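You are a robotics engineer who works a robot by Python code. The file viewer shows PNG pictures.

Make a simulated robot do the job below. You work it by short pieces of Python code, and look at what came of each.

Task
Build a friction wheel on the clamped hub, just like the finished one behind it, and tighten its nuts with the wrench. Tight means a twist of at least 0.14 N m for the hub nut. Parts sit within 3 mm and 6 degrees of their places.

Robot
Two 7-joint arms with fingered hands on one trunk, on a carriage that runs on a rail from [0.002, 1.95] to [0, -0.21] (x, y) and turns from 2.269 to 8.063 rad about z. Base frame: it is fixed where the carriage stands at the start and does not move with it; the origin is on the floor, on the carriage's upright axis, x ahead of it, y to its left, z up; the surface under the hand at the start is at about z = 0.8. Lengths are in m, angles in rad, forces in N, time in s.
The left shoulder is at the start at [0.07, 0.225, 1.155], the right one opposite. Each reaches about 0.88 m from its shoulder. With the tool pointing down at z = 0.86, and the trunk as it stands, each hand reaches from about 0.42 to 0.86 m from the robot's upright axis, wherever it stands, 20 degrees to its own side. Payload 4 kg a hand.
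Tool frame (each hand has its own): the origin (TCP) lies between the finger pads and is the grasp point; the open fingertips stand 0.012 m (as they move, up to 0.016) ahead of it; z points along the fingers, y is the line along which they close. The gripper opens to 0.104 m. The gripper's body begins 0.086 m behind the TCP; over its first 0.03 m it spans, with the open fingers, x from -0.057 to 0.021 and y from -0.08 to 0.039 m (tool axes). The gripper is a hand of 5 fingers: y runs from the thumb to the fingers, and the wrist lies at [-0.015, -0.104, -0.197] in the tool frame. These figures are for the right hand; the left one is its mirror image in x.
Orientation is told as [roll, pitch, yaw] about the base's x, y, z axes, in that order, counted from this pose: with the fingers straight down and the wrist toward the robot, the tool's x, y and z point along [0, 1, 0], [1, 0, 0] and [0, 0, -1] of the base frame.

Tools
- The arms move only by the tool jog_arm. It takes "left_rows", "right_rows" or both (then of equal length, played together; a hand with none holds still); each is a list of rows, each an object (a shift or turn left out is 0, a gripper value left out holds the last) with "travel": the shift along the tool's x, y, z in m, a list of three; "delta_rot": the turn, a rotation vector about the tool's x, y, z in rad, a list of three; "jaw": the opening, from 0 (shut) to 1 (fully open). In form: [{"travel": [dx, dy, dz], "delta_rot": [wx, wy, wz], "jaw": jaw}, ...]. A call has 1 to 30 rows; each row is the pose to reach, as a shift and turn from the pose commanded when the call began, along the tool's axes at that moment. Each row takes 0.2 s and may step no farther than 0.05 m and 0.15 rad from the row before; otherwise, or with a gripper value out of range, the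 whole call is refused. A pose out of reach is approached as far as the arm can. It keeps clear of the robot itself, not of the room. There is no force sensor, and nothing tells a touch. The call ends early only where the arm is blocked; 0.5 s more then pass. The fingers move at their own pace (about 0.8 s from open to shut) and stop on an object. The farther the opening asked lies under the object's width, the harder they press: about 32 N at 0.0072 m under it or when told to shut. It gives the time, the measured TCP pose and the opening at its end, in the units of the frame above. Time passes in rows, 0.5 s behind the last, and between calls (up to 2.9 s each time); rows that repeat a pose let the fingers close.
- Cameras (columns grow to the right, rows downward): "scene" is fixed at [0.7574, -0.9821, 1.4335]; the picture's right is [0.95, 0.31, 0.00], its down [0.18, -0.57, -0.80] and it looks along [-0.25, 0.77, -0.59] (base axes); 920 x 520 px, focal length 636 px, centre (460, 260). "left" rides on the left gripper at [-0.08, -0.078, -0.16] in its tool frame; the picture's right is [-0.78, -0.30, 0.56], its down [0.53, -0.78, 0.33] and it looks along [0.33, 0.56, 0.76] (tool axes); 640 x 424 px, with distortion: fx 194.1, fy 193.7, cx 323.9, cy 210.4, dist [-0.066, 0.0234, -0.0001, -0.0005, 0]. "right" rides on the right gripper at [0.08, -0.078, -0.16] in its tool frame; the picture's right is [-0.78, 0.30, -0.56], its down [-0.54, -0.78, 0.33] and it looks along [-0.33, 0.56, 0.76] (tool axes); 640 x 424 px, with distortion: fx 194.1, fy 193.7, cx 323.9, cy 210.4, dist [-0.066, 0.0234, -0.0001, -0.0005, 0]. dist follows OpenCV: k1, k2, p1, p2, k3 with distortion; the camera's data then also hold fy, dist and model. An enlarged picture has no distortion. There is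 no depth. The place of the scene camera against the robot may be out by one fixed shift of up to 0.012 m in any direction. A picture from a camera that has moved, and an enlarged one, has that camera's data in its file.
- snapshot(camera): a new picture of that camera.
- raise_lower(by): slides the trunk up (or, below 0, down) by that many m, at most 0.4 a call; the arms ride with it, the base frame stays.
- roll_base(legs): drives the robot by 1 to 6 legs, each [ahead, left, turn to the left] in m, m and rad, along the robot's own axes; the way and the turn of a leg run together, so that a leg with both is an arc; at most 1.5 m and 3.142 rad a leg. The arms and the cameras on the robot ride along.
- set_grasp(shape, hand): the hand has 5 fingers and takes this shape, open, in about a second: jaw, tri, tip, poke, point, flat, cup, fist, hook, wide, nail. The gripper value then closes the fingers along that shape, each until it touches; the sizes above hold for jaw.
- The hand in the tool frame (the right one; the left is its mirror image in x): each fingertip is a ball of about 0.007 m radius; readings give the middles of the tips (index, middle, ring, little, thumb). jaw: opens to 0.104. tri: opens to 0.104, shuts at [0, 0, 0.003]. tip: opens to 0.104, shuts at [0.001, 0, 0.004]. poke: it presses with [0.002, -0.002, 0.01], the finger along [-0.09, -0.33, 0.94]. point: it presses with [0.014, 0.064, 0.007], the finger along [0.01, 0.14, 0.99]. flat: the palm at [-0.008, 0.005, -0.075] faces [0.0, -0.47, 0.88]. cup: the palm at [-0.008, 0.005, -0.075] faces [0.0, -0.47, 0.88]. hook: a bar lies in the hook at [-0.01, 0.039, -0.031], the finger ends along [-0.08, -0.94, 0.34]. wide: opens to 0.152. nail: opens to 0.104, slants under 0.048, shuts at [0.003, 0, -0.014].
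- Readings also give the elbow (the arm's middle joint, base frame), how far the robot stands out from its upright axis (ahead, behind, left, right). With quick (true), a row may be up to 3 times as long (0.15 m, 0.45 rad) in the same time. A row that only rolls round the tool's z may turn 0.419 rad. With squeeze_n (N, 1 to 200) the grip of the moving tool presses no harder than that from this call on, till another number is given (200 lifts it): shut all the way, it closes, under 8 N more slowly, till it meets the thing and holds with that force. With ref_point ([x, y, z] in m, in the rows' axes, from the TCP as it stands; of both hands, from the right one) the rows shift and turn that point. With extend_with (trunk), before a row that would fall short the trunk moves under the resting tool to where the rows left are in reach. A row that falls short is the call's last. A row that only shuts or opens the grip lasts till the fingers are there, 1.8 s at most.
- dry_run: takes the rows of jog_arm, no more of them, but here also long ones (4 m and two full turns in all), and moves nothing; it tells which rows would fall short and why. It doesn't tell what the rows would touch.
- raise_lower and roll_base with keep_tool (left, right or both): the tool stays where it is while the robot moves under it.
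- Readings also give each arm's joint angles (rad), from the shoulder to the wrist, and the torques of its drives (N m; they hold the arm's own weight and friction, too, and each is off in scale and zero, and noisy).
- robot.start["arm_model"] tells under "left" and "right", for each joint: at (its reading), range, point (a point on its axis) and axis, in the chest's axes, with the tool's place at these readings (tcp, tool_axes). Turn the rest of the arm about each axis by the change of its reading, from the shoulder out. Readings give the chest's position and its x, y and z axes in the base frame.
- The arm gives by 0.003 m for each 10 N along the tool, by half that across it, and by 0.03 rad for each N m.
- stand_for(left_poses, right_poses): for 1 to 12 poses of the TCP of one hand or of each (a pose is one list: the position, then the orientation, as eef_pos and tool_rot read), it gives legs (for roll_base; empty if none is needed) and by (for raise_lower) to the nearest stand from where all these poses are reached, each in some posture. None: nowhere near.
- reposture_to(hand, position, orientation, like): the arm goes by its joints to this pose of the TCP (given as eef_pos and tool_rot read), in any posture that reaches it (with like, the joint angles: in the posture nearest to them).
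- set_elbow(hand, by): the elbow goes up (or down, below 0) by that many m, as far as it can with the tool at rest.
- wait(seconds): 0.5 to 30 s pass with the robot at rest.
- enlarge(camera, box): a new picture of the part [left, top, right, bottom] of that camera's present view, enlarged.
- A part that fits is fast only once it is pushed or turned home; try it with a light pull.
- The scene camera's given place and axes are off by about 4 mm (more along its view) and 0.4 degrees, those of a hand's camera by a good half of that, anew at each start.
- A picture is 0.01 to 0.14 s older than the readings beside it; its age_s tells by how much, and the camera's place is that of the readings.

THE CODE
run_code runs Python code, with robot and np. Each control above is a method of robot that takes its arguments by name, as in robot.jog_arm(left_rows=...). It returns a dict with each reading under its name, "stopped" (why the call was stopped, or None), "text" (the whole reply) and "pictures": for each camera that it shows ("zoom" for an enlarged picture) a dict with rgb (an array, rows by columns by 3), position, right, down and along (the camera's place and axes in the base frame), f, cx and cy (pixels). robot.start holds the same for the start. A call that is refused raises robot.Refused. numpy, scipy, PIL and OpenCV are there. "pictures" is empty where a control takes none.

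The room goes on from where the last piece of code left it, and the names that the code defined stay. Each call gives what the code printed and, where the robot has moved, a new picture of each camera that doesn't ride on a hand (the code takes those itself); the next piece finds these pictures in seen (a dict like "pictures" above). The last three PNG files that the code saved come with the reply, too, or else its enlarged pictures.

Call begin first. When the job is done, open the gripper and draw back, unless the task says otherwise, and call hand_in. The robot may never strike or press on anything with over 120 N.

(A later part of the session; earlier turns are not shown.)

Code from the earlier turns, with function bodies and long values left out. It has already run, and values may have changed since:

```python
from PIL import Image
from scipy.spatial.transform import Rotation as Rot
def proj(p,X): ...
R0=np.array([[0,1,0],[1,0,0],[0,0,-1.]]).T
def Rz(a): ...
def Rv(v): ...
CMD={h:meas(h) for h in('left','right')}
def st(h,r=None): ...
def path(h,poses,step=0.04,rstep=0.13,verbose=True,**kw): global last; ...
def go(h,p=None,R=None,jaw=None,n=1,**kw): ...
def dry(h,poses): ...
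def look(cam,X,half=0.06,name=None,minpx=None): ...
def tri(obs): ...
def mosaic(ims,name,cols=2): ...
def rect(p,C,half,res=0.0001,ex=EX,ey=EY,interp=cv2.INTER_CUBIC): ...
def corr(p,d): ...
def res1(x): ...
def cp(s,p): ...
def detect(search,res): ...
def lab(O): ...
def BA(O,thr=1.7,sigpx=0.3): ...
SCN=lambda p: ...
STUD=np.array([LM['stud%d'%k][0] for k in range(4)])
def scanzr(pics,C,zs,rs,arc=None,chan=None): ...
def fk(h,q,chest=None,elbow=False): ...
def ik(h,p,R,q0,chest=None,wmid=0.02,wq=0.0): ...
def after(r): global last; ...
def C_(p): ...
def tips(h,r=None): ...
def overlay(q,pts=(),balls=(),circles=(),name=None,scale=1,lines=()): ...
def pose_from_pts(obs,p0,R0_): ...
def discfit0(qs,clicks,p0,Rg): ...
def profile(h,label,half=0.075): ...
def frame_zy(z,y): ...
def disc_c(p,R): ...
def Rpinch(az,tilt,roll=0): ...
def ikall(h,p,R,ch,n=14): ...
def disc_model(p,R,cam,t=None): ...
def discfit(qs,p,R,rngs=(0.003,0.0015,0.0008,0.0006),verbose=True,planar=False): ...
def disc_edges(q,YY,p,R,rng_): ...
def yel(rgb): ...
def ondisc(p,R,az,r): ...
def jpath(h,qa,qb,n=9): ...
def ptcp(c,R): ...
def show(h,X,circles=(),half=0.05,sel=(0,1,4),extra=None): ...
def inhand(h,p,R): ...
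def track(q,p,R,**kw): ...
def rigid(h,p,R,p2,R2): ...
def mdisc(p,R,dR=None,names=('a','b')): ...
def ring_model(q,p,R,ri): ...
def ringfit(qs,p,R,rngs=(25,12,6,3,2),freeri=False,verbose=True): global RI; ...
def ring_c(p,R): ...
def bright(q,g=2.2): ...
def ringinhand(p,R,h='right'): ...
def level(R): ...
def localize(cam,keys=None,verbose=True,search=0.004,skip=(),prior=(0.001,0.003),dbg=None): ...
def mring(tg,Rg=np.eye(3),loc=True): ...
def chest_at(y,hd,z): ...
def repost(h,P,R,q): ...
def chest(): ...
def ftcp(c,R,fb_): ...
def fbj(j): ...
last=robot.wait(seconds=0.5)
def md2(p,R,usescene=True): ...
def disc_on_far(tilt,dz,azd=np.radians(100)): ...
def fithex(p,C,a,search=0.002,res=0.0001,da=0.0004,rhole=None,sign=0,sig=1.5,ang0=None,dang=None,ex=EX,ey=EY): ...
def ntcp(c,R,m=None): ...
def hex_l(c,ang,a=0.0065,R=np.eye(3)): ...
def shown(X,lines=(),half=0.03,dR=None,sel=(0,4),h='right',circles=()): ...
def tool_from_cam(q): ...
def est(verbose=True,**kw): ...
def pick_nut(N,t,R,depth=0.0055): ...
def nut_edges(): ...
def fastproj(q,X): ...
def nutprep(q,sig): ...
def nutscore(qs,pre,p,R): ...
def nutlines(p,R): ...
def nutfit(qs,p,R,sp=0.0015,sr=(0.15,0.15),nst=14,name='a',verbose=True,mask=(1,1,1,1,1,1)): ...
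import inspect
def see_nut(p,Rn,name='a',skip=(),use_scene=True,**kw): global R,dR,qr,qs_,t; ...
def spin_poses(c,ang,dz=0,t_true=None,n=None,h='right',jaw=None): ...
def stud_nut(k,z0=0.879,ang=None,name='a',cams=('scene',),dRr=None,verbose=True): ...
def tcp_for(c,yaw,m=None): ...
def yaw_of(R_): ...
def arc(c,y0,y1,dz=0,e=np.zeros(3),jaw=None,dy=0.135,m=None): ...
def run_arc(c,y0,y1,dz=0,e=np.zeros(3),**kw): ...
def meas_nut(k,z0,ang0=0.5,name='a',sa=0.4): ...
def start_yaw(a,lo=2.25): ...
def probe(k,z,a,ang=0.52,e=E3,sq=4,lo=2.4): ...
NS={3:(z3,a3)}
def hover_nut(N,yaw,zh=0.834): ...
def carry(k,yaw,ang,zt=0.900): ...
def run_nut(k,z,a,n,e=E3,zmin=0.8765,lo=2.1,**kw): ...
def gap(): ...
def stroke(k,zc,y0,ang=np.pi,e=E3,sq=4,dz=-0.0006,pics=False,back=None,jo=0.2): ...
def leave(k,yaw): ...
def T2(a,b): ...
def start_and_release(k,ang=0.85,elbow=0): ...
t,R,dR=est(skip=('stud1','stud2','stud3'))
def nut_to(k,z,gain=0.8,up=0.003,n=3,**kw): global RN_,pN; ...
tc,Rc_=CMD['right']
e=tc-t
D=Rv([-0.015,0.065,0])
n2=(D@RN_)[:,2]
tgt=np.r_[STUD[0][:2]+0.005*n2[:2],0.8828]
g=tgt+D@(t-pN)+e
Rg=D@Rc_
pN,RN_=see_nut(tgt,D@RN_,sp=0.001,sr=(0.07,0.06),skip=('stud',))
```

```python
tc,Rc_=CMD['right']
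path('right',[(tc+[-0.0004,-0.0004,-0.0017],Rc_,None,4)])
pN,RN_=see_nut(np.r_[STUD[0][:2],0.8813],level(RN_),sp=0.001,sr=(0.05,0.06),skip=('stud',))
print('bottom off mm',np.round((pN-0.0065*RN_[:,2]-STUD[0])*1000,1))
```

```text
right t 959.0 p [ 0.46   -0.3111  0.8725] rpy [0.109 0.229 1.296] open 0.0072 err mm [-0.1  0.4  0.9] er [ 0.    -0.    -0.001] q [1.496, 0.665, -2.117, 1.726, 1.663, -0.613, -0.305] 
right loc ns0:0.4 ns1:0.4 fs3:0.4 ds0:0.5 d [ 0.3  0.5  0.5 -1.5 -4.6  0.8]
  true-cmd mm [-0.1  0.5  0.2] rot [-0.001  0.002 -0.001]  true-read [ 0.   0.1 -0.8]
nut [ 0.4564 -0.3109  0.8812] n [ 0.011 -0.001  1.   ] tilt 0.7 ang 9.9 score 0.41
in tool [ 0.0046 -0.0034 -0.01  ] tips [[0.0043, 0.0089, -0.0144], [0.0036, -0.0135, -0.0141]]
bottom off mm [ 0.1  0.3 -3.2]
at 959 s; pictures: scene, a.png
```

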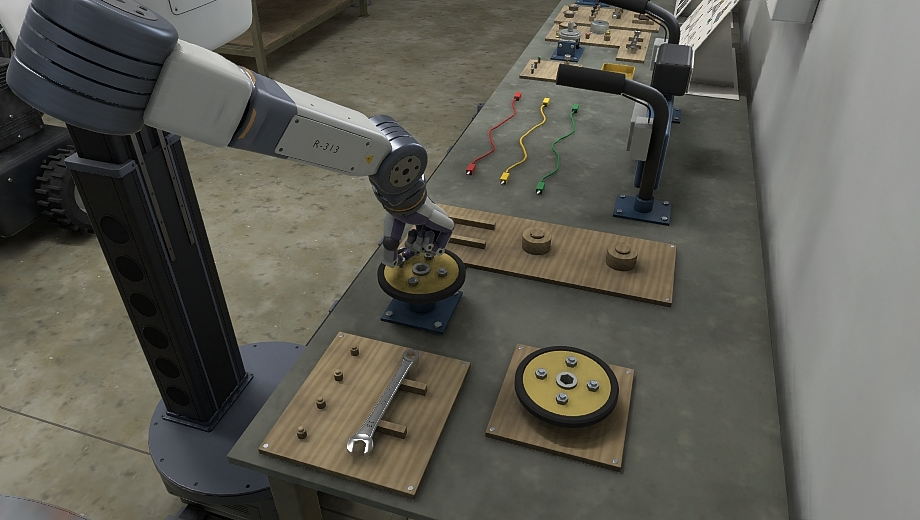

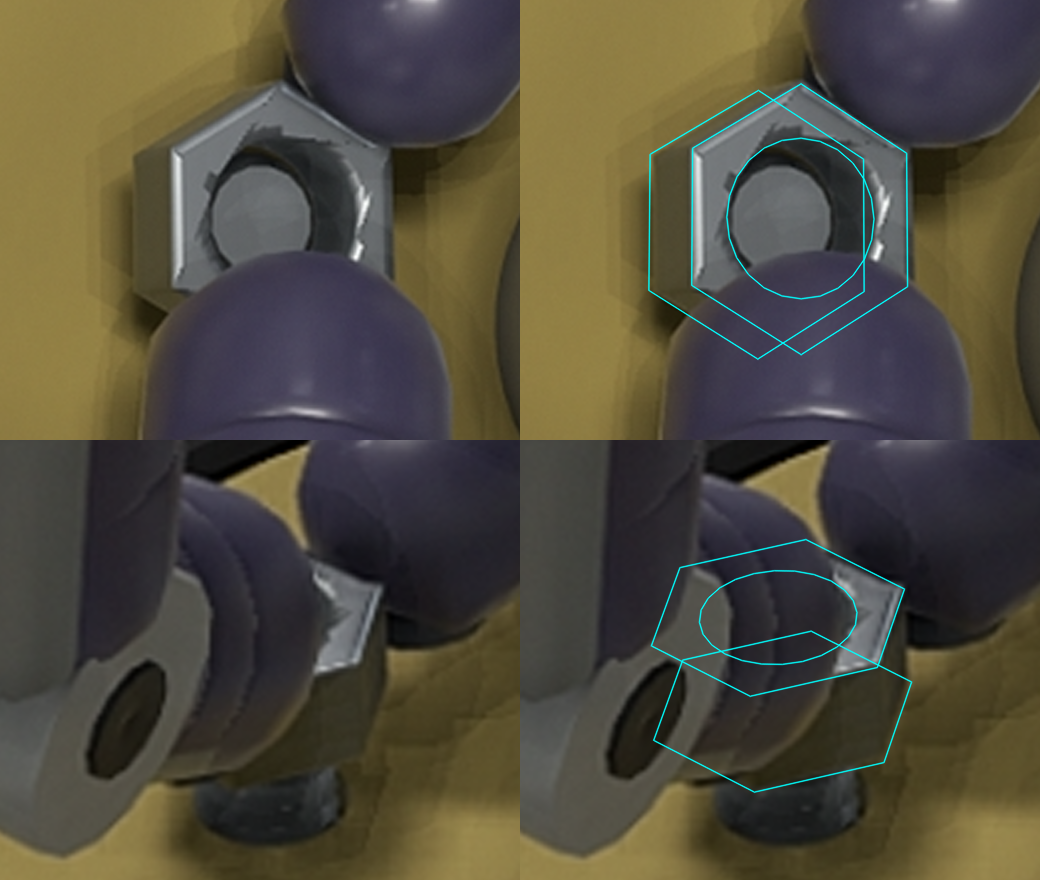

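```python
tc,Rc_=CMD['right']
path('right',[(tc+[0,0,0.0005],Rc_,0.15,1),(tc+[0,0,0.002],Rc_,0.2,2),(tc+[0,0,0.05],Rc_,None,5)])
y=1.29;k=0
go('right',R=Rz(y)@R0,verbose=False)
after(robot.set_grasp(shape='tip',hand='right'))
after(robot.set_elbow(hand='right',by=-0.15));st('right');print(last['right_elbow'])
c=np.r_[STUD[k][:2],0.925];p,R_=tcp_for(c,y);go('right',p,R_,jaw=0.2,n=2,verbose=False)
ym=(y+2.64)/2
path('right',arc(c,y,ym,-0.014),rstep=0.145);path('right',arc(c-[0,0,0.014],ym,2.64,-0.014),rstep=0.145)
t,R,dR=est(skip=('stud',))
z0,a0=meas_nut(0,0.8812,np.radians(10))
```

```text
right t 961.9 p [ 0.4613 -0.3107  0.9214] rpy [0.107 0.229 1.295] open 0.0208 err mm [ 1.2  0.8 -0.2] er [-0.    -0.002 -0.002] q [1.581, 0.714, -2.075, 1.81, 1.689, -0.698, -0.274] 
right t 965.5 p [ 0.46   -0.3116  0.9215] rpy [-0.001  0.002  1.288] open 0.1023 err mm [0. 0. 0.] er [0. 0. 0.] q [0.757, 0.864, -1.072, 1.925, 1.302, -0.991, -0.431] 
[0.2423, -0.6593, 1.122]
right t 968.0 p [ 0.4578 -0.311   0.914 ] rpy [-0.004 -0.004  1.968] open 0.0188 err mm [ 1.1  0.  -1.5] er [ 0.005 -0.002  0.003] q [0.862, 0.723, -1.107, 1.667, 1.662, -1.316, -1.223] 
right t 969.3 p [ 0.4577 -0.3111  0.901 ] rpy [0.002 0.006 2.646] open 0.0188 err mm [ 1.2 -0.3 -0.5] er [-0.005 -0.004  0.006] q [0.983, 0.536, -1.23, 1.433, 1.7, -1.67, -1.798] 
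right loc ns0:0.1 ns1:0.1 d [-0.1 -0.3  0.5 -2.   2.5  5. ]
  true-cmd mm [-0.  -0.3 -0.5] rot [-0.002 -0.003 -0.002]  true-read [-1.2  0.  -0. ]
nut [ 0.4562 -0.3112  0.8815] n [0. 0. 1.] tilt 0.0 ang 12.1 score 0.36
at 969 s; pictures: scene, a.png
```

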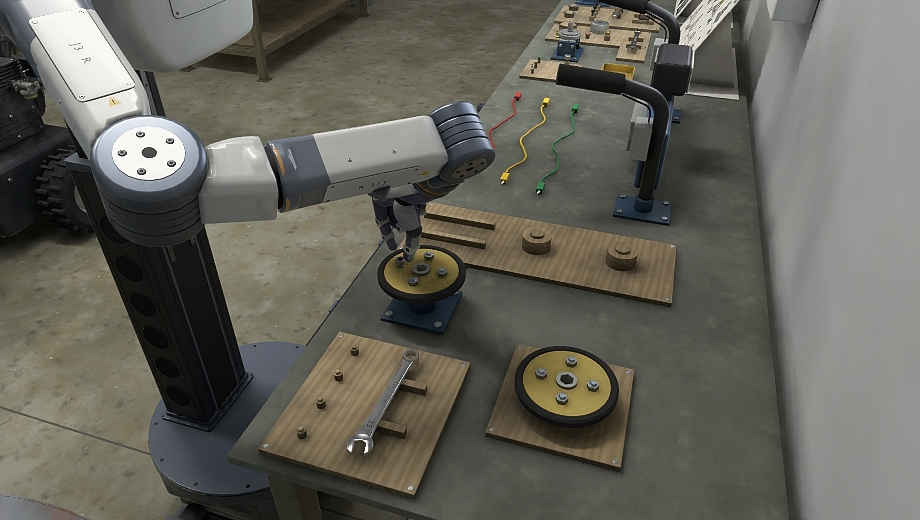

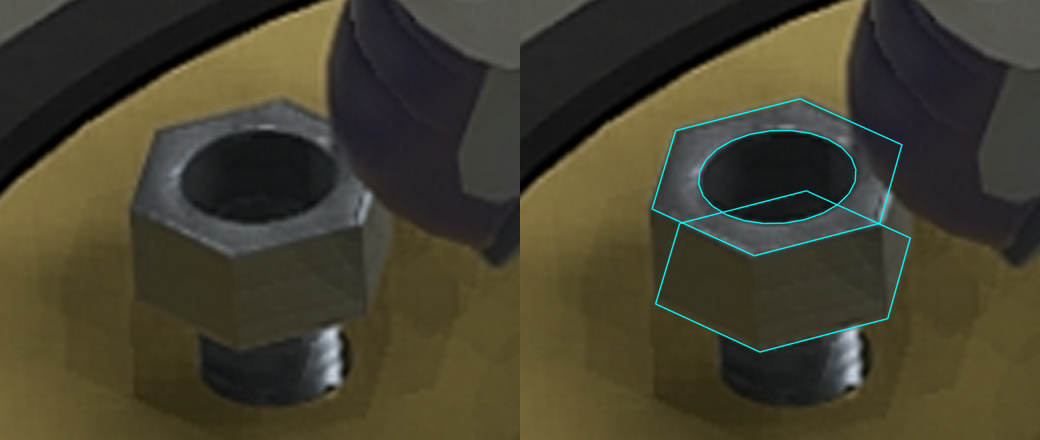

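```python
P=[tcp_for(np.r_[STUD[0][:2],0.88],y) for y in np.arange(2.3,-0.45,-0.3)]
print(dry('right',[(p,R_,None) for p,R_ in P])[:200])
src=inspect.getsource(run_nut).replace('y0+0.8','y0+0.65');exec(src)
E0=np.array([0.0,0.0,-0.0004])
z0,a0=run_nut(0,z0,a0,6,e=E0)
```

```text
every row is in reach
right fingertips at the last pose, as now bent (base frame): [[0.473, -0.318, 0.88], [0.45, -0.318, 0.931], [0.441, -0.332, 0.939], [0.436, -0.341, 0.946], [0.44, -0.304, 0.881]]
gap 0.0241 -> 0.0247 up 1.8 err [ 0.4  0.6 -1. ] [ 0.3  0.  -0.1]
nut [ 0.4562 -0.3112  0.8809] n [0. 0. 1.] tilt 0.0 ang 30.5 score 0.31
  stroke 0 ang 2.96 dz -0.61 slip deg 7.7
gap 0.0239 -> 0.0241 up 0.8 err [ 0.6 -0.1  0. ] [ 1.7 -0.2 -0.6]
nut [ 0.4562 -0.3112  0.8803] n [0. 0. 1.] tilt 0.0 ang 34.7 score 0.30
  stroke 1 ang 3.14 dz -0.58 slip deg 4.2
gap 0.0226 -> 0.0174 up 1.5 err [ 0.2  0.1 -0.7] [ 0.6 -0.1  0.7]
nut [ 0.4562 -0.3112  0.8797] n [0. 0. 1.] tilt 0.0 ang 47.5 score 0.29
  stroke 2 ang 3.14 dz -0.64 slip deg 12.8
gap 0.0235 -> 0.0186 up 0.9 err [-0.4 -0.2 -0.1] [-0.2  0.1  0.5]
nut [ 0.4562 -0.3112  0.8791] n [0. 0. 1.] tilt 0.0 ang 55.4 score 0.29
  stroke 3 ang 3.14 dz -0.60 slip deg 7.9
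gap 0.0174 -> 0.0157 up 0.5 err [ 1.5 -0.1  0.3] [1.2 0.8 2.3]
nut [ 0.4562 -0.3112  0.8785] n [0. 0. 1.] tilt 0.0 ang 13.1 score 0.30
  stroke 4 ang 3.14 dz -0.53 slip deg 17.7
gap 0.0192 -> 0.0166 up 1.0 err [ 1.1  0.7 -0.2] [1.6 0.4 2.9]
nut [ 0.4562 -0.3112  0.8779] n [0. 0. 1.] tilt 0.0 ang 30.0 score 0.29
  stroke 5 ang 2.97 dz -0.59 slip deg 7.2
at 1068 s; pictures: scene, a.png
```

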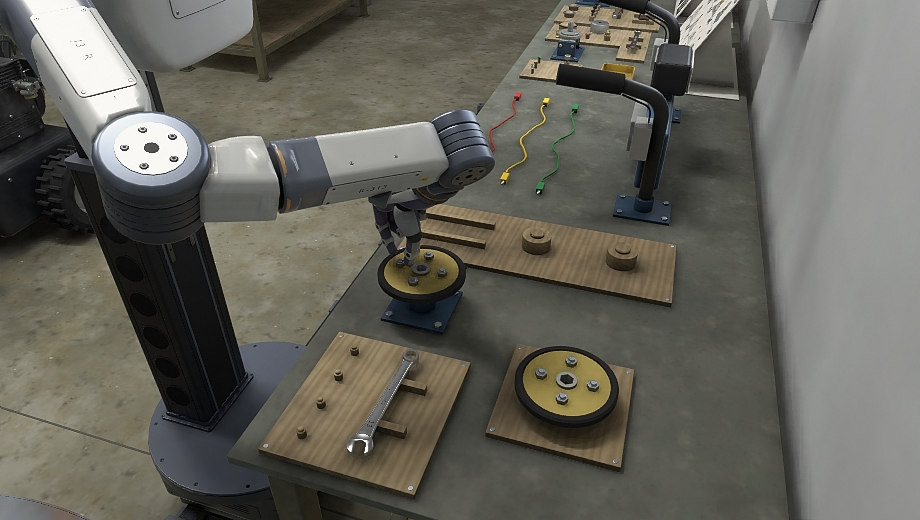

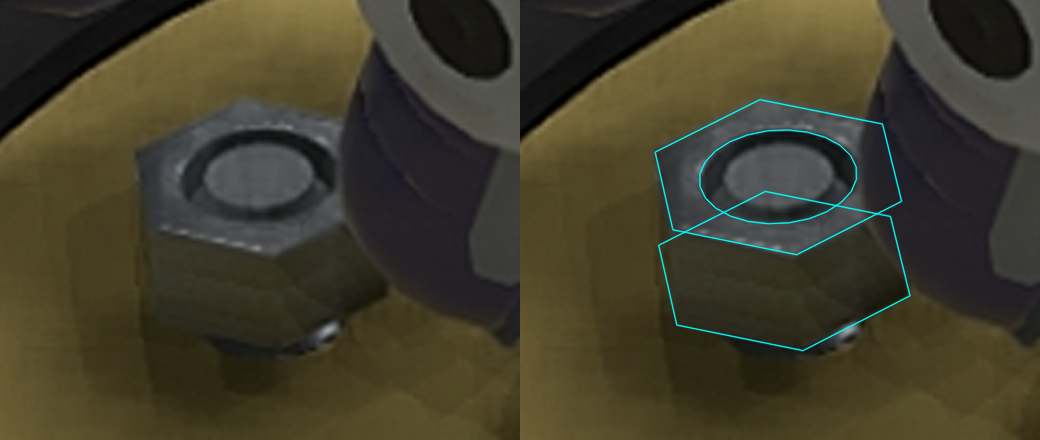

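```python
z0,a0=run_nut(0,z0,a0,7,e=np.array([0.0,0.0,-0.0007]))
z0,a0=probe(0,z0,a0,e=E0)
```

```text
gap 0.0193 -> 0.0156 up 0.2 err [-0.5  1.1  0.6] [0.4 1.  2.5]
nut [ 0.4562 -0.3112  0.8774] n [0. 0. 1.] tilt 0.0 ang 53.7 score 0.28
  stroke 0 ang 3.14 dz -0.50 slip deg 23.8
gap 0.0176 -> 0.0113 up 0.0 err [0.5 0.9 3.7] [2.8 1.1 4. ]
nut [ 0.4562 -0.3112  0.8769] n [0. 0. 1.] tilt 0.0 ang 22.3 score 0.23
  stroke 1 ang 3.14 dz -0.50 slip deg 28.5
gap 0.0181 -> 0.0084 up 0.0 err [0.5 0.4 0.9] [ 1.5 -0.9  5.1]
nut [ 0.4562 -0.3112  0.8763] n [0. 0. 1.] tilt 0.0 ang 36.5 score 0.22
  stroke 2 ang 3.13 dz -0.63 slip deg 13.7
gap 0.0158 -> 0.0107 up 0.0 err [0.7 0.3 2.2] [0.8 1.5 4. ]
nut [ 0.4562 -0.3112  0.8758] n [0. 0. 1.] tilt 0.0 ang 54.8 score 0.21
  stroke 3 ang 3.14 dz -0.53 slip deg 18.3
gap 0.0217 -> 0.0111 up 0.0 err [3.1 0.5 3.5] [-0.   0.5  4.2]
nut [ 0.4562 -0.3112  0.8752] n [0. 0. 1.] tilt 0.0 ang 30.7 score 0.20
  stroke 4 ang 3.05 dz -0.58 slip deg -29.6
gap 0.0144 -> 0.0092 up 1.0 err [ 0.5  1.3 -0.2] [-2.   2.5  1.2]
nut [ 0.4562 -0.3112  0.8753] n [0. 0. 1.] tilt 0.0 ang 30.6 score 0.21
turned deg 0.1 of 29.8
at 1158 s; pictures: scene, a.png
```

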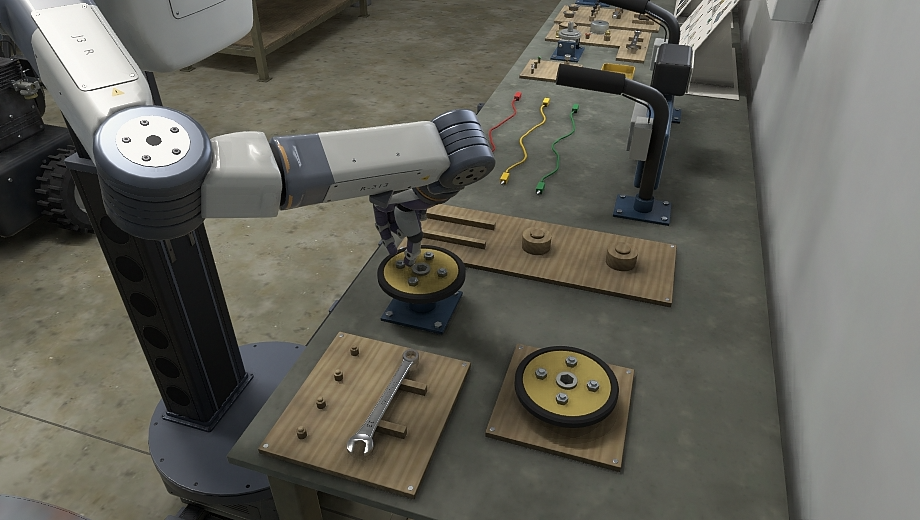

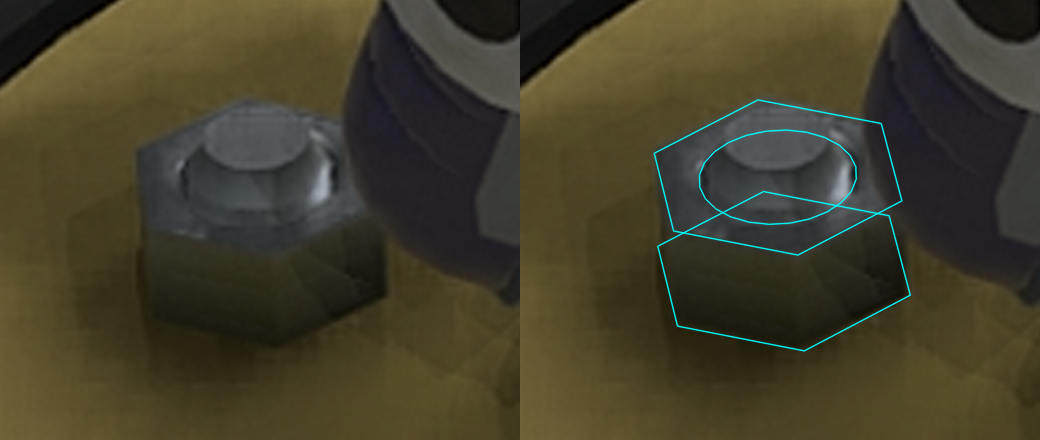

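```python
NS[0]=(z0,a0)
y=yaw_of(CMD['right'][1])%(2*np.pi)
c=np.r_[STUD[0][:2],0.95];p,R_=tcp_for(c,y);go('right',p,R_,n=3,verbose=False)
path('right',arc(c,y,0.0),rstep=0.145)
p,R_=tcp_for((0.47,-0.53,0.92),0.0);go('right',p,R_,jaw=0.6,n=6)
t,R,dR=est(skip=('stud',))
WV=[]
def wviews():
    return dict(full=corr(look('right',(0.517,-0.515,0.824),0.085),dR),ring=corr(look('right',(0.517,-0.436,0.826),0.022,minpx=30),dR),open=corr(look('right',(0.515,-0.585,0.826),0.024,minpx=30),dR))
WV.append(wviews())
for k in range(4): NS[k]=meas_nut(k,0.8753,NS[k][1],name=None,sa=0.15)
mosaic([WV[0][k]['rgb'] for k in ('full','ring','open')],'a',2)
```

```text
right t 1163.1 p [ 0.4582 -0.311   0.9544] rpy [ 0.001 -0.003  0.002] open 0.0227 err mm [ 2.   0.7 -0.1] er [ 0.001 -0.003  0.002] q [0.716, 0.724, -1.122, 2.241, 0.353, -1.592, 1.23] 
right t 1164.9 p [ 0.4718 -0.5303  0.9243] rpy [-0.002 -0.003  0.004] open 0.0606 err mm [ 1.8  0.2 -0.2] er [-0.002 -0.003  0.004] q [0.552, 1.344, -1.005, 2.103, 0.602, -0.881, 1.025] 
right loc ns0:0.1 ns1:0.6 ns2:1.4 ns3:1.7 fs0:0.4 fs1:0.7 fs2:0.9 fs3:1.1 d [ 1.5  1.6 -1.2  2.9 -2.4  0.4]
  true-cmd mm [ 1.2 -0.9 -0.3] rot [ 0.002 -0.005  0.004]  true-read [-0.6 -1.1 -0.1]
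nut [ 0.4562 -0.3112  0.8752] n [0. 0. 1.] tilt 0.0 ang 30.3 score 0.38
nut [ 0.4884 -0.2792  0.8752] n [0. 0. 1.] tilt 0.0 ang 46.8 score 0.41
nut [ 0.5203 -0.3113  0.8752] n [0. 0. 1.] tilt 0.0 ang 33.5 score 0.40
nut [ 0.4882 -0.3433  0.8752] n [0. 0. 1.] tilt 0.0 ang 36.9 score 0.40
at 1165 s; pictures: scene, a.png
```

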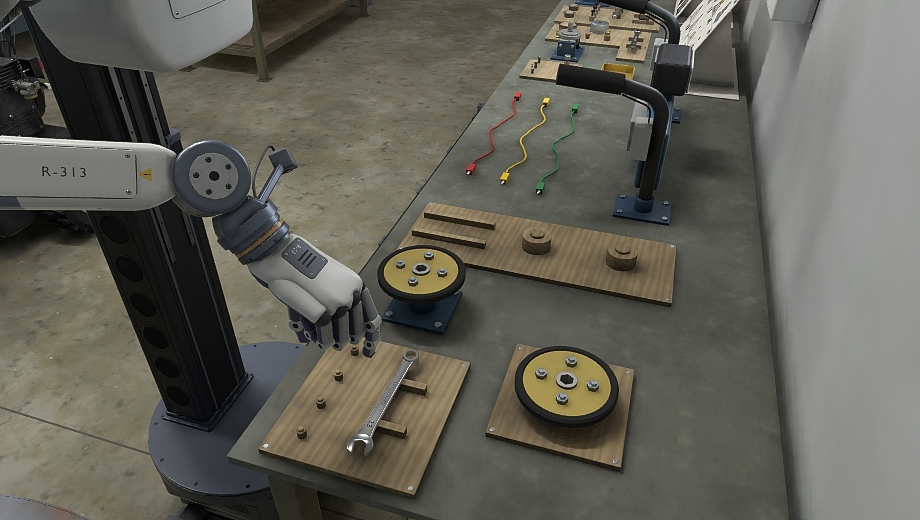

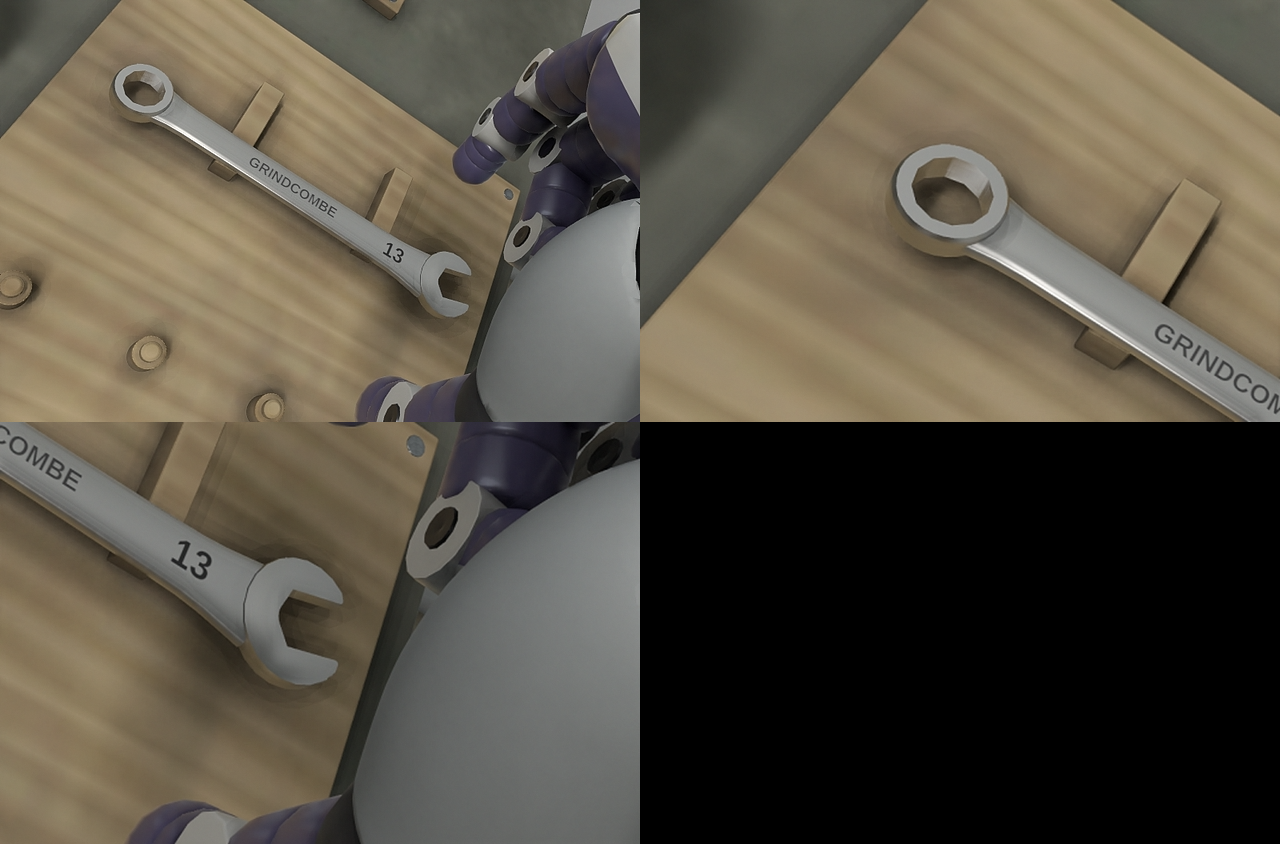

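```python
WS=dict(ring=C_(look('scene',(0.517,-0.436,0.824),0.02,minpx=40)),open=C_(look('scene',(0.515,-0.585,0.824),0.02,minpx=40)),mid=C_(look('scene',(0.517,-0.51,0.824),0.02,minpx=40)))
ims=[]
for k,C in (('ring',(0.517,-0.436,0.828)),('open',(0.515,-0.586,0.827))):
    for q in (WV[0][k],WS[k]):
        im,n=rect(q,C,0.02,0.00008);ims.append(im)
mosaic(ims,'a',2)
mosaic([WS['ring']['rgb'],WS['open']['rgb']],'b',1)
```

```text
at 1165 s; pictures: a.png, b.png
```

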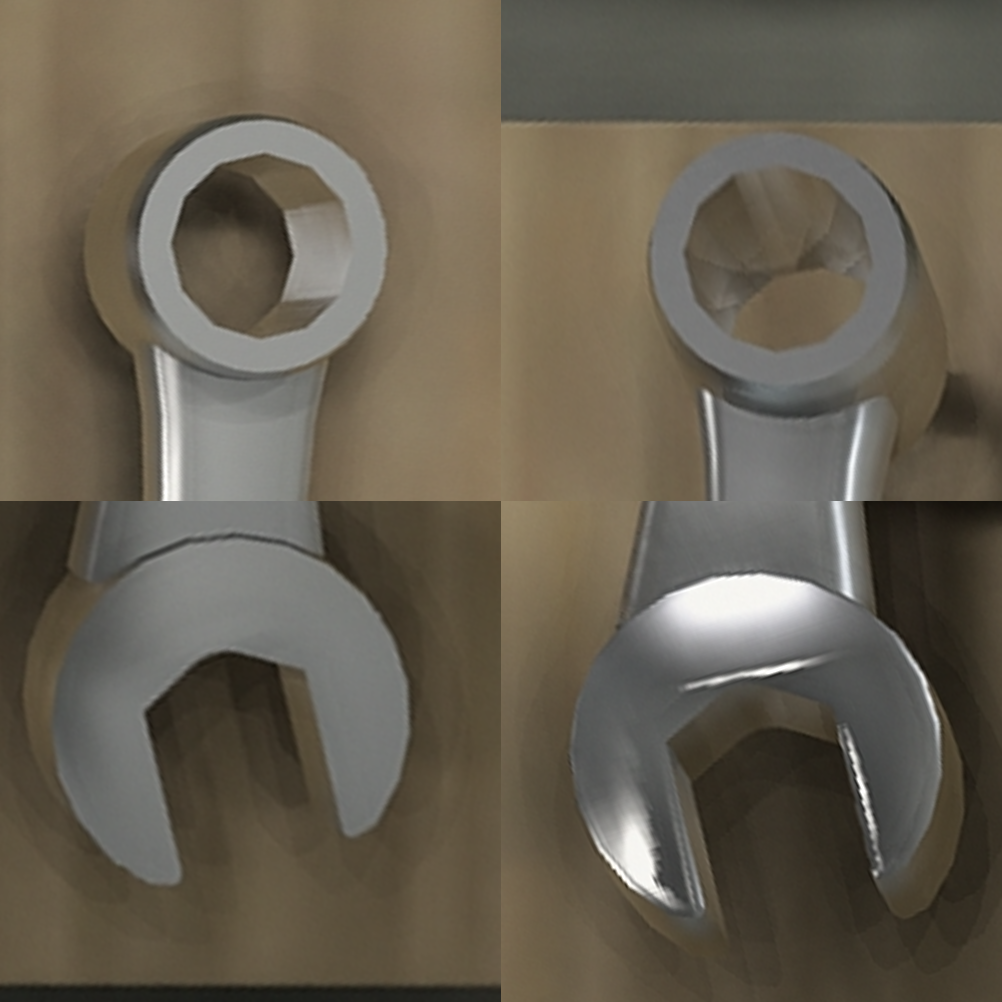

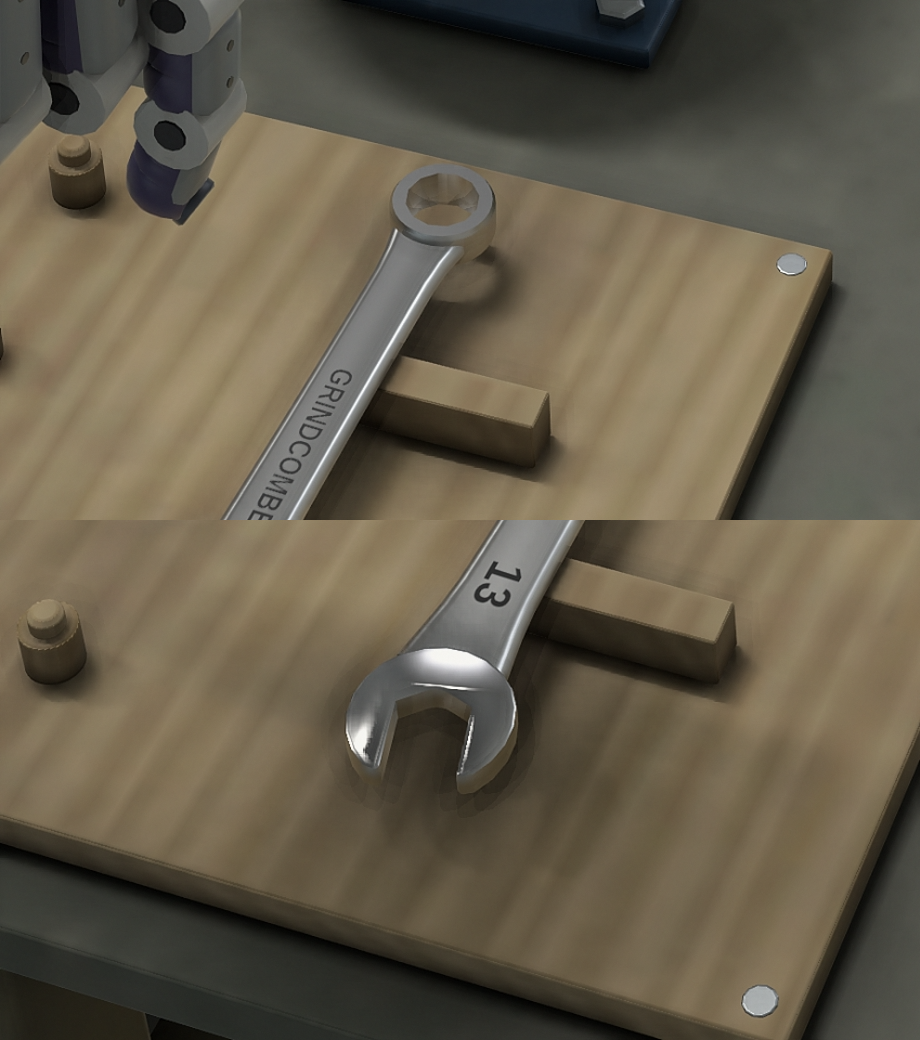

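```python
def rp(C,u,v,half=0.02,res=0.00008):
    n=int(round(half/res));return np.array(C)+np.array([(u-n)*res,-(v-n)*res,0])
def T3(k,C,a,b):
    A=rp(C,*a);B=rp(C,*b);return tri([(WV[0][k],*proj(WV[0][k],A)[0]),(WS[k],*proj(WS[k],B)[0])])
Co=(0.515,-0.586,0.827);Cr=(0.517,-0.436,0.828)
print('ring c',T3('ring',Cr,(262,246),(779-501,258)))
print('l corner',T3('open',Co,(146,712-501),(665-501,741-501)))
print('r corner',T3('open',Co,(305,670-501),(843-501,709-501)))
print('l tip',T3('open',Co,(176,882-501),(698-501,916-501)))
print('r tip',T3('open',Co,(348,836-501),(880-501,876-501)))
im1,n=rect(WV[0]['full'],(0.517,-0.515,0.824),0.095,0.0002)
im2,n=rect(C_(look('scene',(0.517,-0.515,0.824),0.08)),(0.517,-0.515,0.824),0.095,0.0002)
mosaic([im1[:,300:650],im2[:,300:650]],'a',2)
after(robot.set_grasp(shape='tri',hand='right'))
c=np.array([0.517,-0.505,0.92]);p,R_=tcp_for(c,0.0);go('right',p,R_,jaw=0.12,n=3)
path('right',arc(c,0,1.55),rstep=0.145);path('right',arc(c,1.55,3.115),rstep=0.145)
print(last['right_fingertips'],last['right_elbow'])
z=look('scene',c,0.04,'b')
```

```text
ring c (array([ 0.5187, -0.4355,  0.8267]), array([0.08, 0.08]))
l corner (array([ 0.5074, -0.5839,  0.8251]), array([0.11, 0.11]))
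r corner (array([ 0.521 , -0.5808,  0.8241]), array([0.22, 0.22]))
l tip (array([ 0.51  , -0.5977,  0.8249]), array([0.12, 0.12]))
r tip (array([ 0.5242, -0.5943,  0.8243]), array([0.02, 0.02]))
right t 1167.1 p [ 0.5168 -0.5057  0.9249] rpy [-0.001 -0.001 -0.003] open 0.0254 err mm [-0.2 -0.2  0.4] er [-0.001 -0.001 -0.003] q [0.635, 1.175, -0.991, 1.991, 0.632, -0.991, 0.946] 
right t 1170.0 p [ 0.5174 -0.5034  0.9242] rpy [ 0.005 -0.004  1.549] open 0.0107 err mm [-0.1  1.6 -0.3] er [ 0.004  0.005 -0.001] q [0.874, 1.026, -1.044, 1.428, 1.885, -1.251, -1.361] 
right t 1172.9 p [ 0.5172 -0.5042  0.9251] rpy [-0.001  0.     3.115] open 0.0107 err mm [0.2 0.3 0.6] er [ 0.001 -0.    -0.   ] q [1.239, 0.681, -1.497, 1.124, 1.7, -1.909, -2.639] 
[[0.0076, 0.0126, 0.0039], [-0.0094, 0.0127, 0.0041], [-0.0246, -0.0065, -0.0557], [-0.0353, -0.0083, -0.0625], [-0.0002, -0.0134, 0.0027]] [0.3342, -0.6119, 1.1999]
at 1173 s; pictures: scene, a.png, b.png
```

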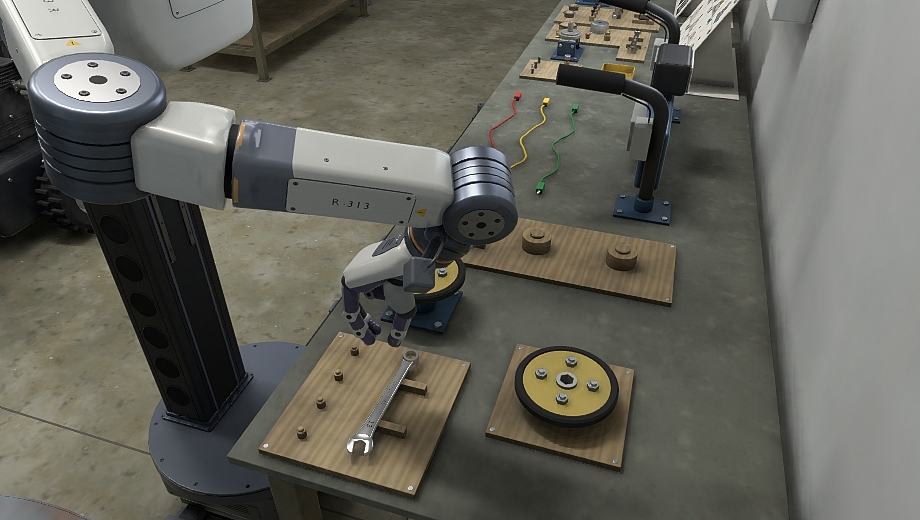

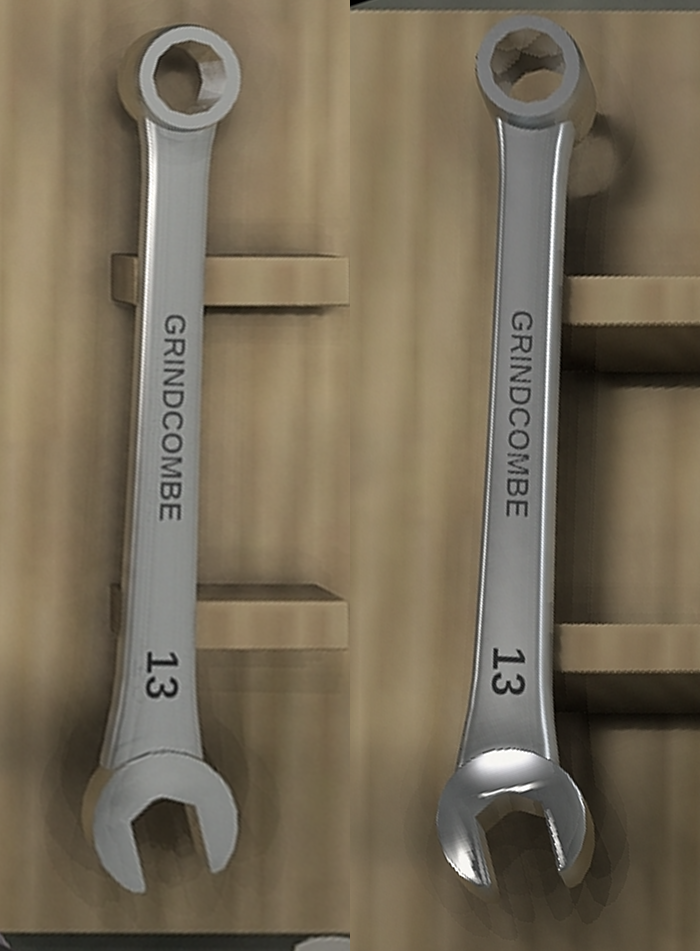

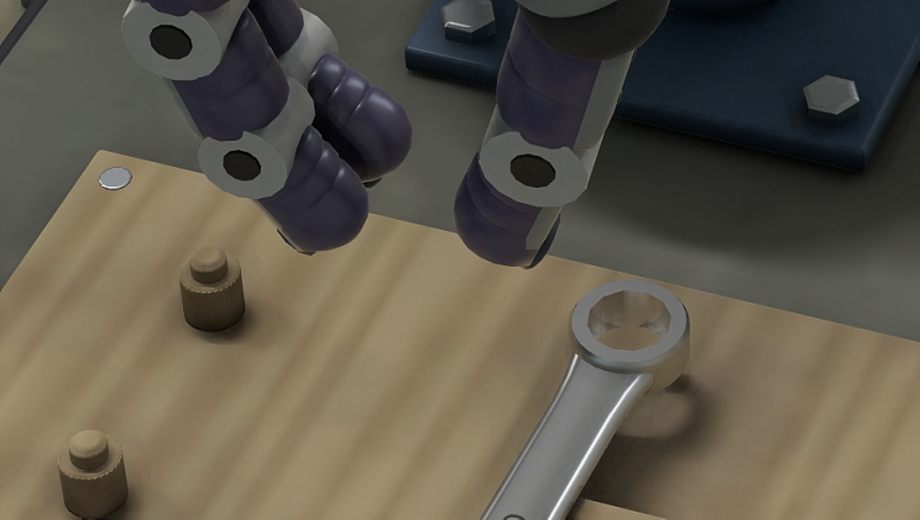

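```python
WJ=np.array([0.515,-0.586,0.8246]);WPHI=np.radians(88.46);WR0=Rz(WPHI)
gc=WJ+WR0@np.array([0.080,0,0]);gc[2]=0.842
mT=np.array([-0.0005,0.0,0.0035]);yawP=WPHI+np.pi/2
p,R_=tcp_for(gc,yawP,mT)
path('right',[(p+[0,0,0.02],R_,0.24,4),(p,R_,None,3)])
t,R,dR=est(skip=('stud',))
T=t+np.array(last['right_fingertips'])@R.T;print(T[[0,1,4]])
qh=corr(look('right',WJ+[0,0.008,0],0.028,minpx=30),dR);qf=corr(look('right',WJ+[0,0.04,0],0.06),dR)
im1,n=rect(qh,WJ+[0,0.006,0],0.025,0.00005)
Image.fromarray(im1).save('a.png');mosaic([overlay(qf,balls=[(T[0],0.007),(T[1],0.007),(T[4],0.008)]),look('scene',gc,0.05)['rgb']],'b',1)
```

```text
right t 1174.7 p [ 0.5171 -0.5062  0.846 ] rpy [-0.001 -0.001  3.111] open 0.0242 err mm [-0.   0.3 -1. ] er [ 0.001  0.001 -0.004] q [1.126, 0.588, -1.51, 0.934, 1.627, -1.803, -2.754] 
right loc ns1:0.1 ns2:6.7 ns3:0.1 fs3:0.2 d [-1.1 -1.4  0.  -2.6 -4.2  1.8]
  true-cmd mm [-2.  -0.9 -0.2] rot [-0.001 -0.001 -0.004]  true-read [-2.  -1.2  0.8]
[[ 0.4953 -0.5152  0.8411]
 [ 0.4966 -0.4974  0.8417]
 [ 0.5362 -0.5078  0.8423]]
at 1175 s; pictures: scene, a.png, b.png
```

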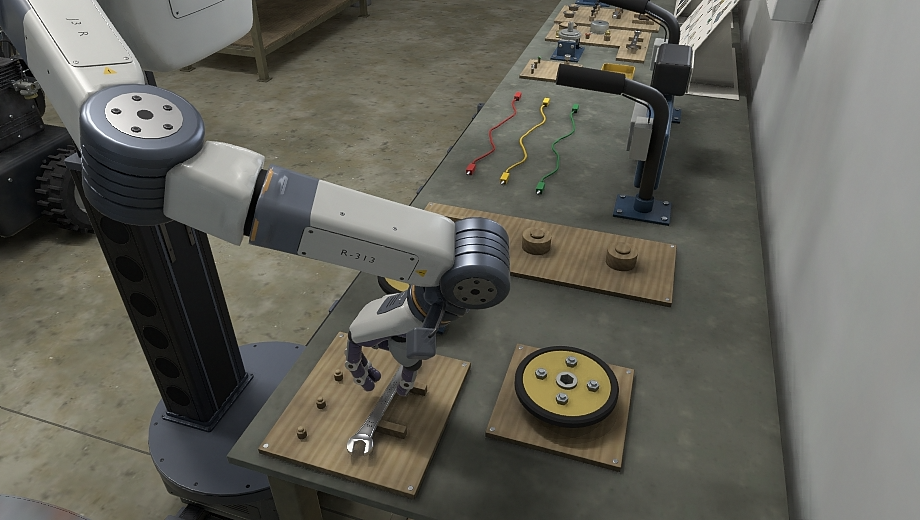

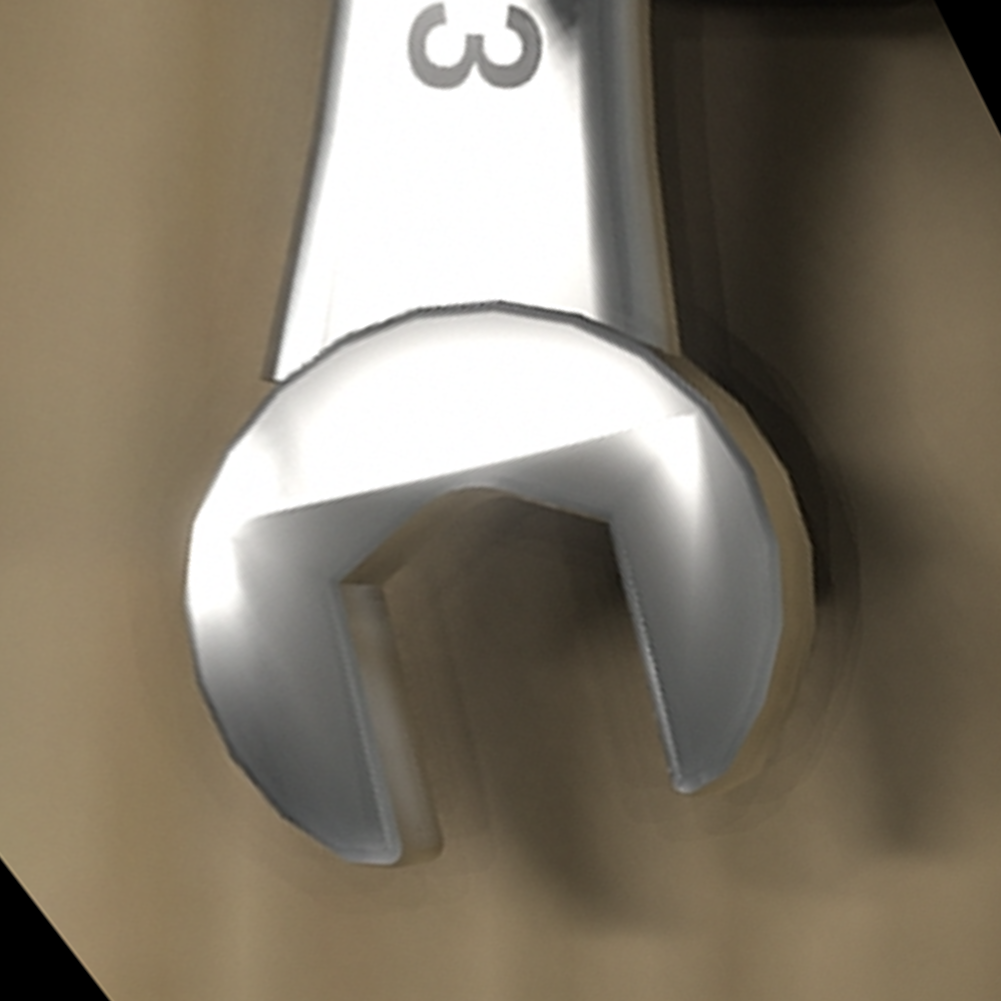

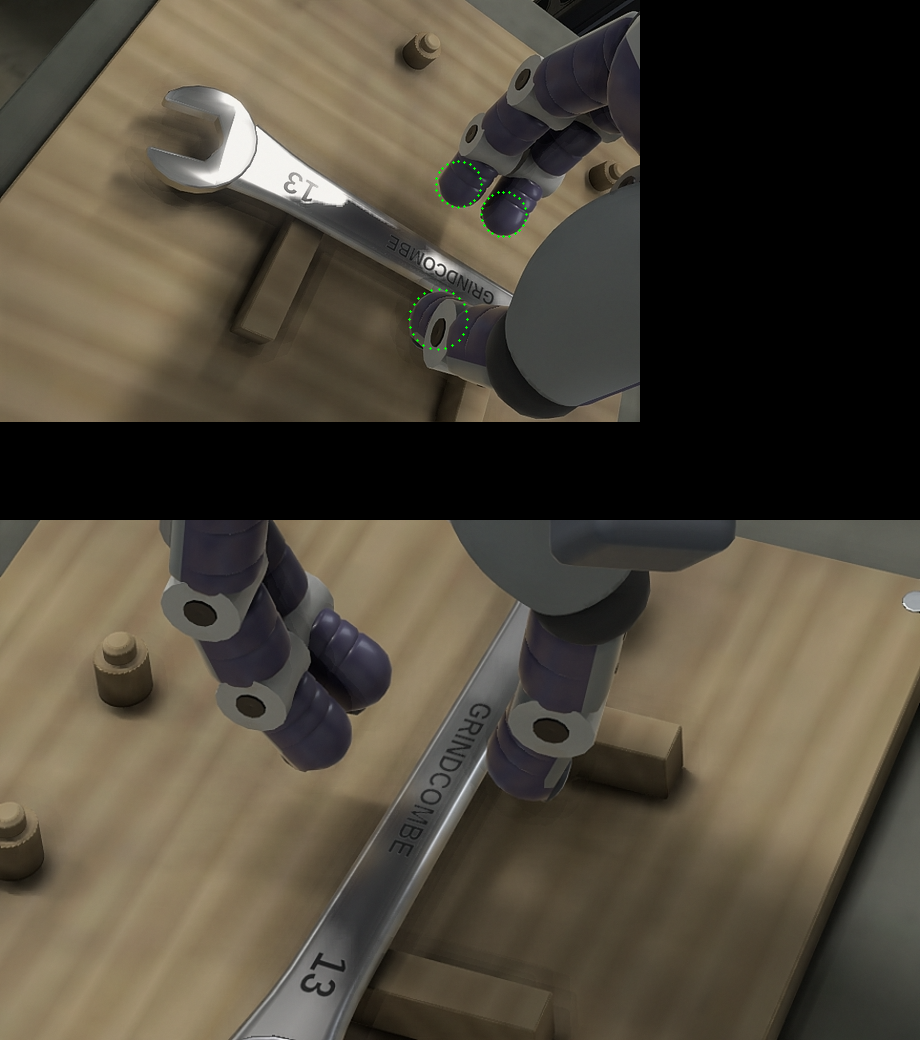

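```python
pxs=[(500,303),(580,318),(650,352),(700,400),(745,460),(772,530),(780,600),(768,680),(740,750),(705,787),(682,790),(672,775),(612,522),(525,500),(490,487),(455,491),(410,517),(341,585),(398,850),(390,863),(345,858),(290,823),(235,760),(198,680),(186,600),(193,520),(228,445),(280,385),(345,338),(420,310),(500,303)]
Pw=np.array([[0.515+(u-500)*5e-5,-0.580-(v-500)*5e-5,0.8246] for u,v in pxs])
WA=np.radians(103.0);RW0=Rz(WA);cm=(Pw[12]+Pw[17])/2;OW0=cm-RW0[:,0]*0.00425
HEAD=(Pw-OW0)@RW0
print(OW0,np.round(HEAD[[11,12,17,18]]*1000,1))
hd=RW0.T@WR0[:,0];hn=RW0.T@WR0[:,1];hc=RW0.T@(np.array([0.5142,-0.5848,0.8246])-OW0)
gc=np.r_[(WJ+WR0@np.array([0.080,0,0]))[:2],0.8207]+[-0.0005,0,0]
Tm=(T[[0,1]].mean(0)+T[4])/2;d=gc-Tm;print(d)
tc,Rc_=CMD['right'];g=tc+d
path('right',[(g+[0,0,0.008],Rc_,None,2),(g,Rc_,None,3),(g,Rc_,0.15,2)],squeeze_n=15)
t,R,dR=est(skip=('stud','ns2'))
T=t+np.array(last['right_fingertips'])@R.T;print(T[[0,1,4]])
qf=corr(look('right',WJ+[0,0.04,0],0.06),dR);qs_=C_(look('scene',gc,0.03,minpx=40))
B=[(T[0],0.007),(T[1],0.007),(T[4],0.008)]
mosaic([overlay(qf,balls=B,lines=[OW0+HEAD@RW0.T]),overlay(qs_,balls=B)],'b',1)
```

```text
[ 0.5148 -0.5868  0.8246] [[-8.7 -7.   0. ]
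 [ 4.3 -7.   0. ]
 [ 4.2  7.   0. ]
 [-9.3  7.2  0. ]]
[ 0.0006  0.001  -0.0211]
right t 1177.1 p [ 0.5167 -0.5051  0.8259] rpy [-0.001  0.001  3.111] open 0.0163 err mm [-1.   0.4  0. ] er [ 0.001 -0.001 -0.004] q [1.098, 0.55, -1.511, 0.864, 1.609, -1.773, -2.791] 
right loc ns1:0.0 ns3:0.0 d [-0.8  0.4  0.3 -0.9 -1.1  2.3]
  true-cmd mm [-1.9 -0.5 -0.1] rot [ 0.001  0.    -0.002]  true-read [-0.9 -0.9 -0.2]
[[ 0.5007 -0.5137  0.821 ]
 [ 0.5015 -0.4965  0.8205]
 [ 0.5304 -0.5062  0.8208]]
at 1177 s; pictures: scene, b.png
```

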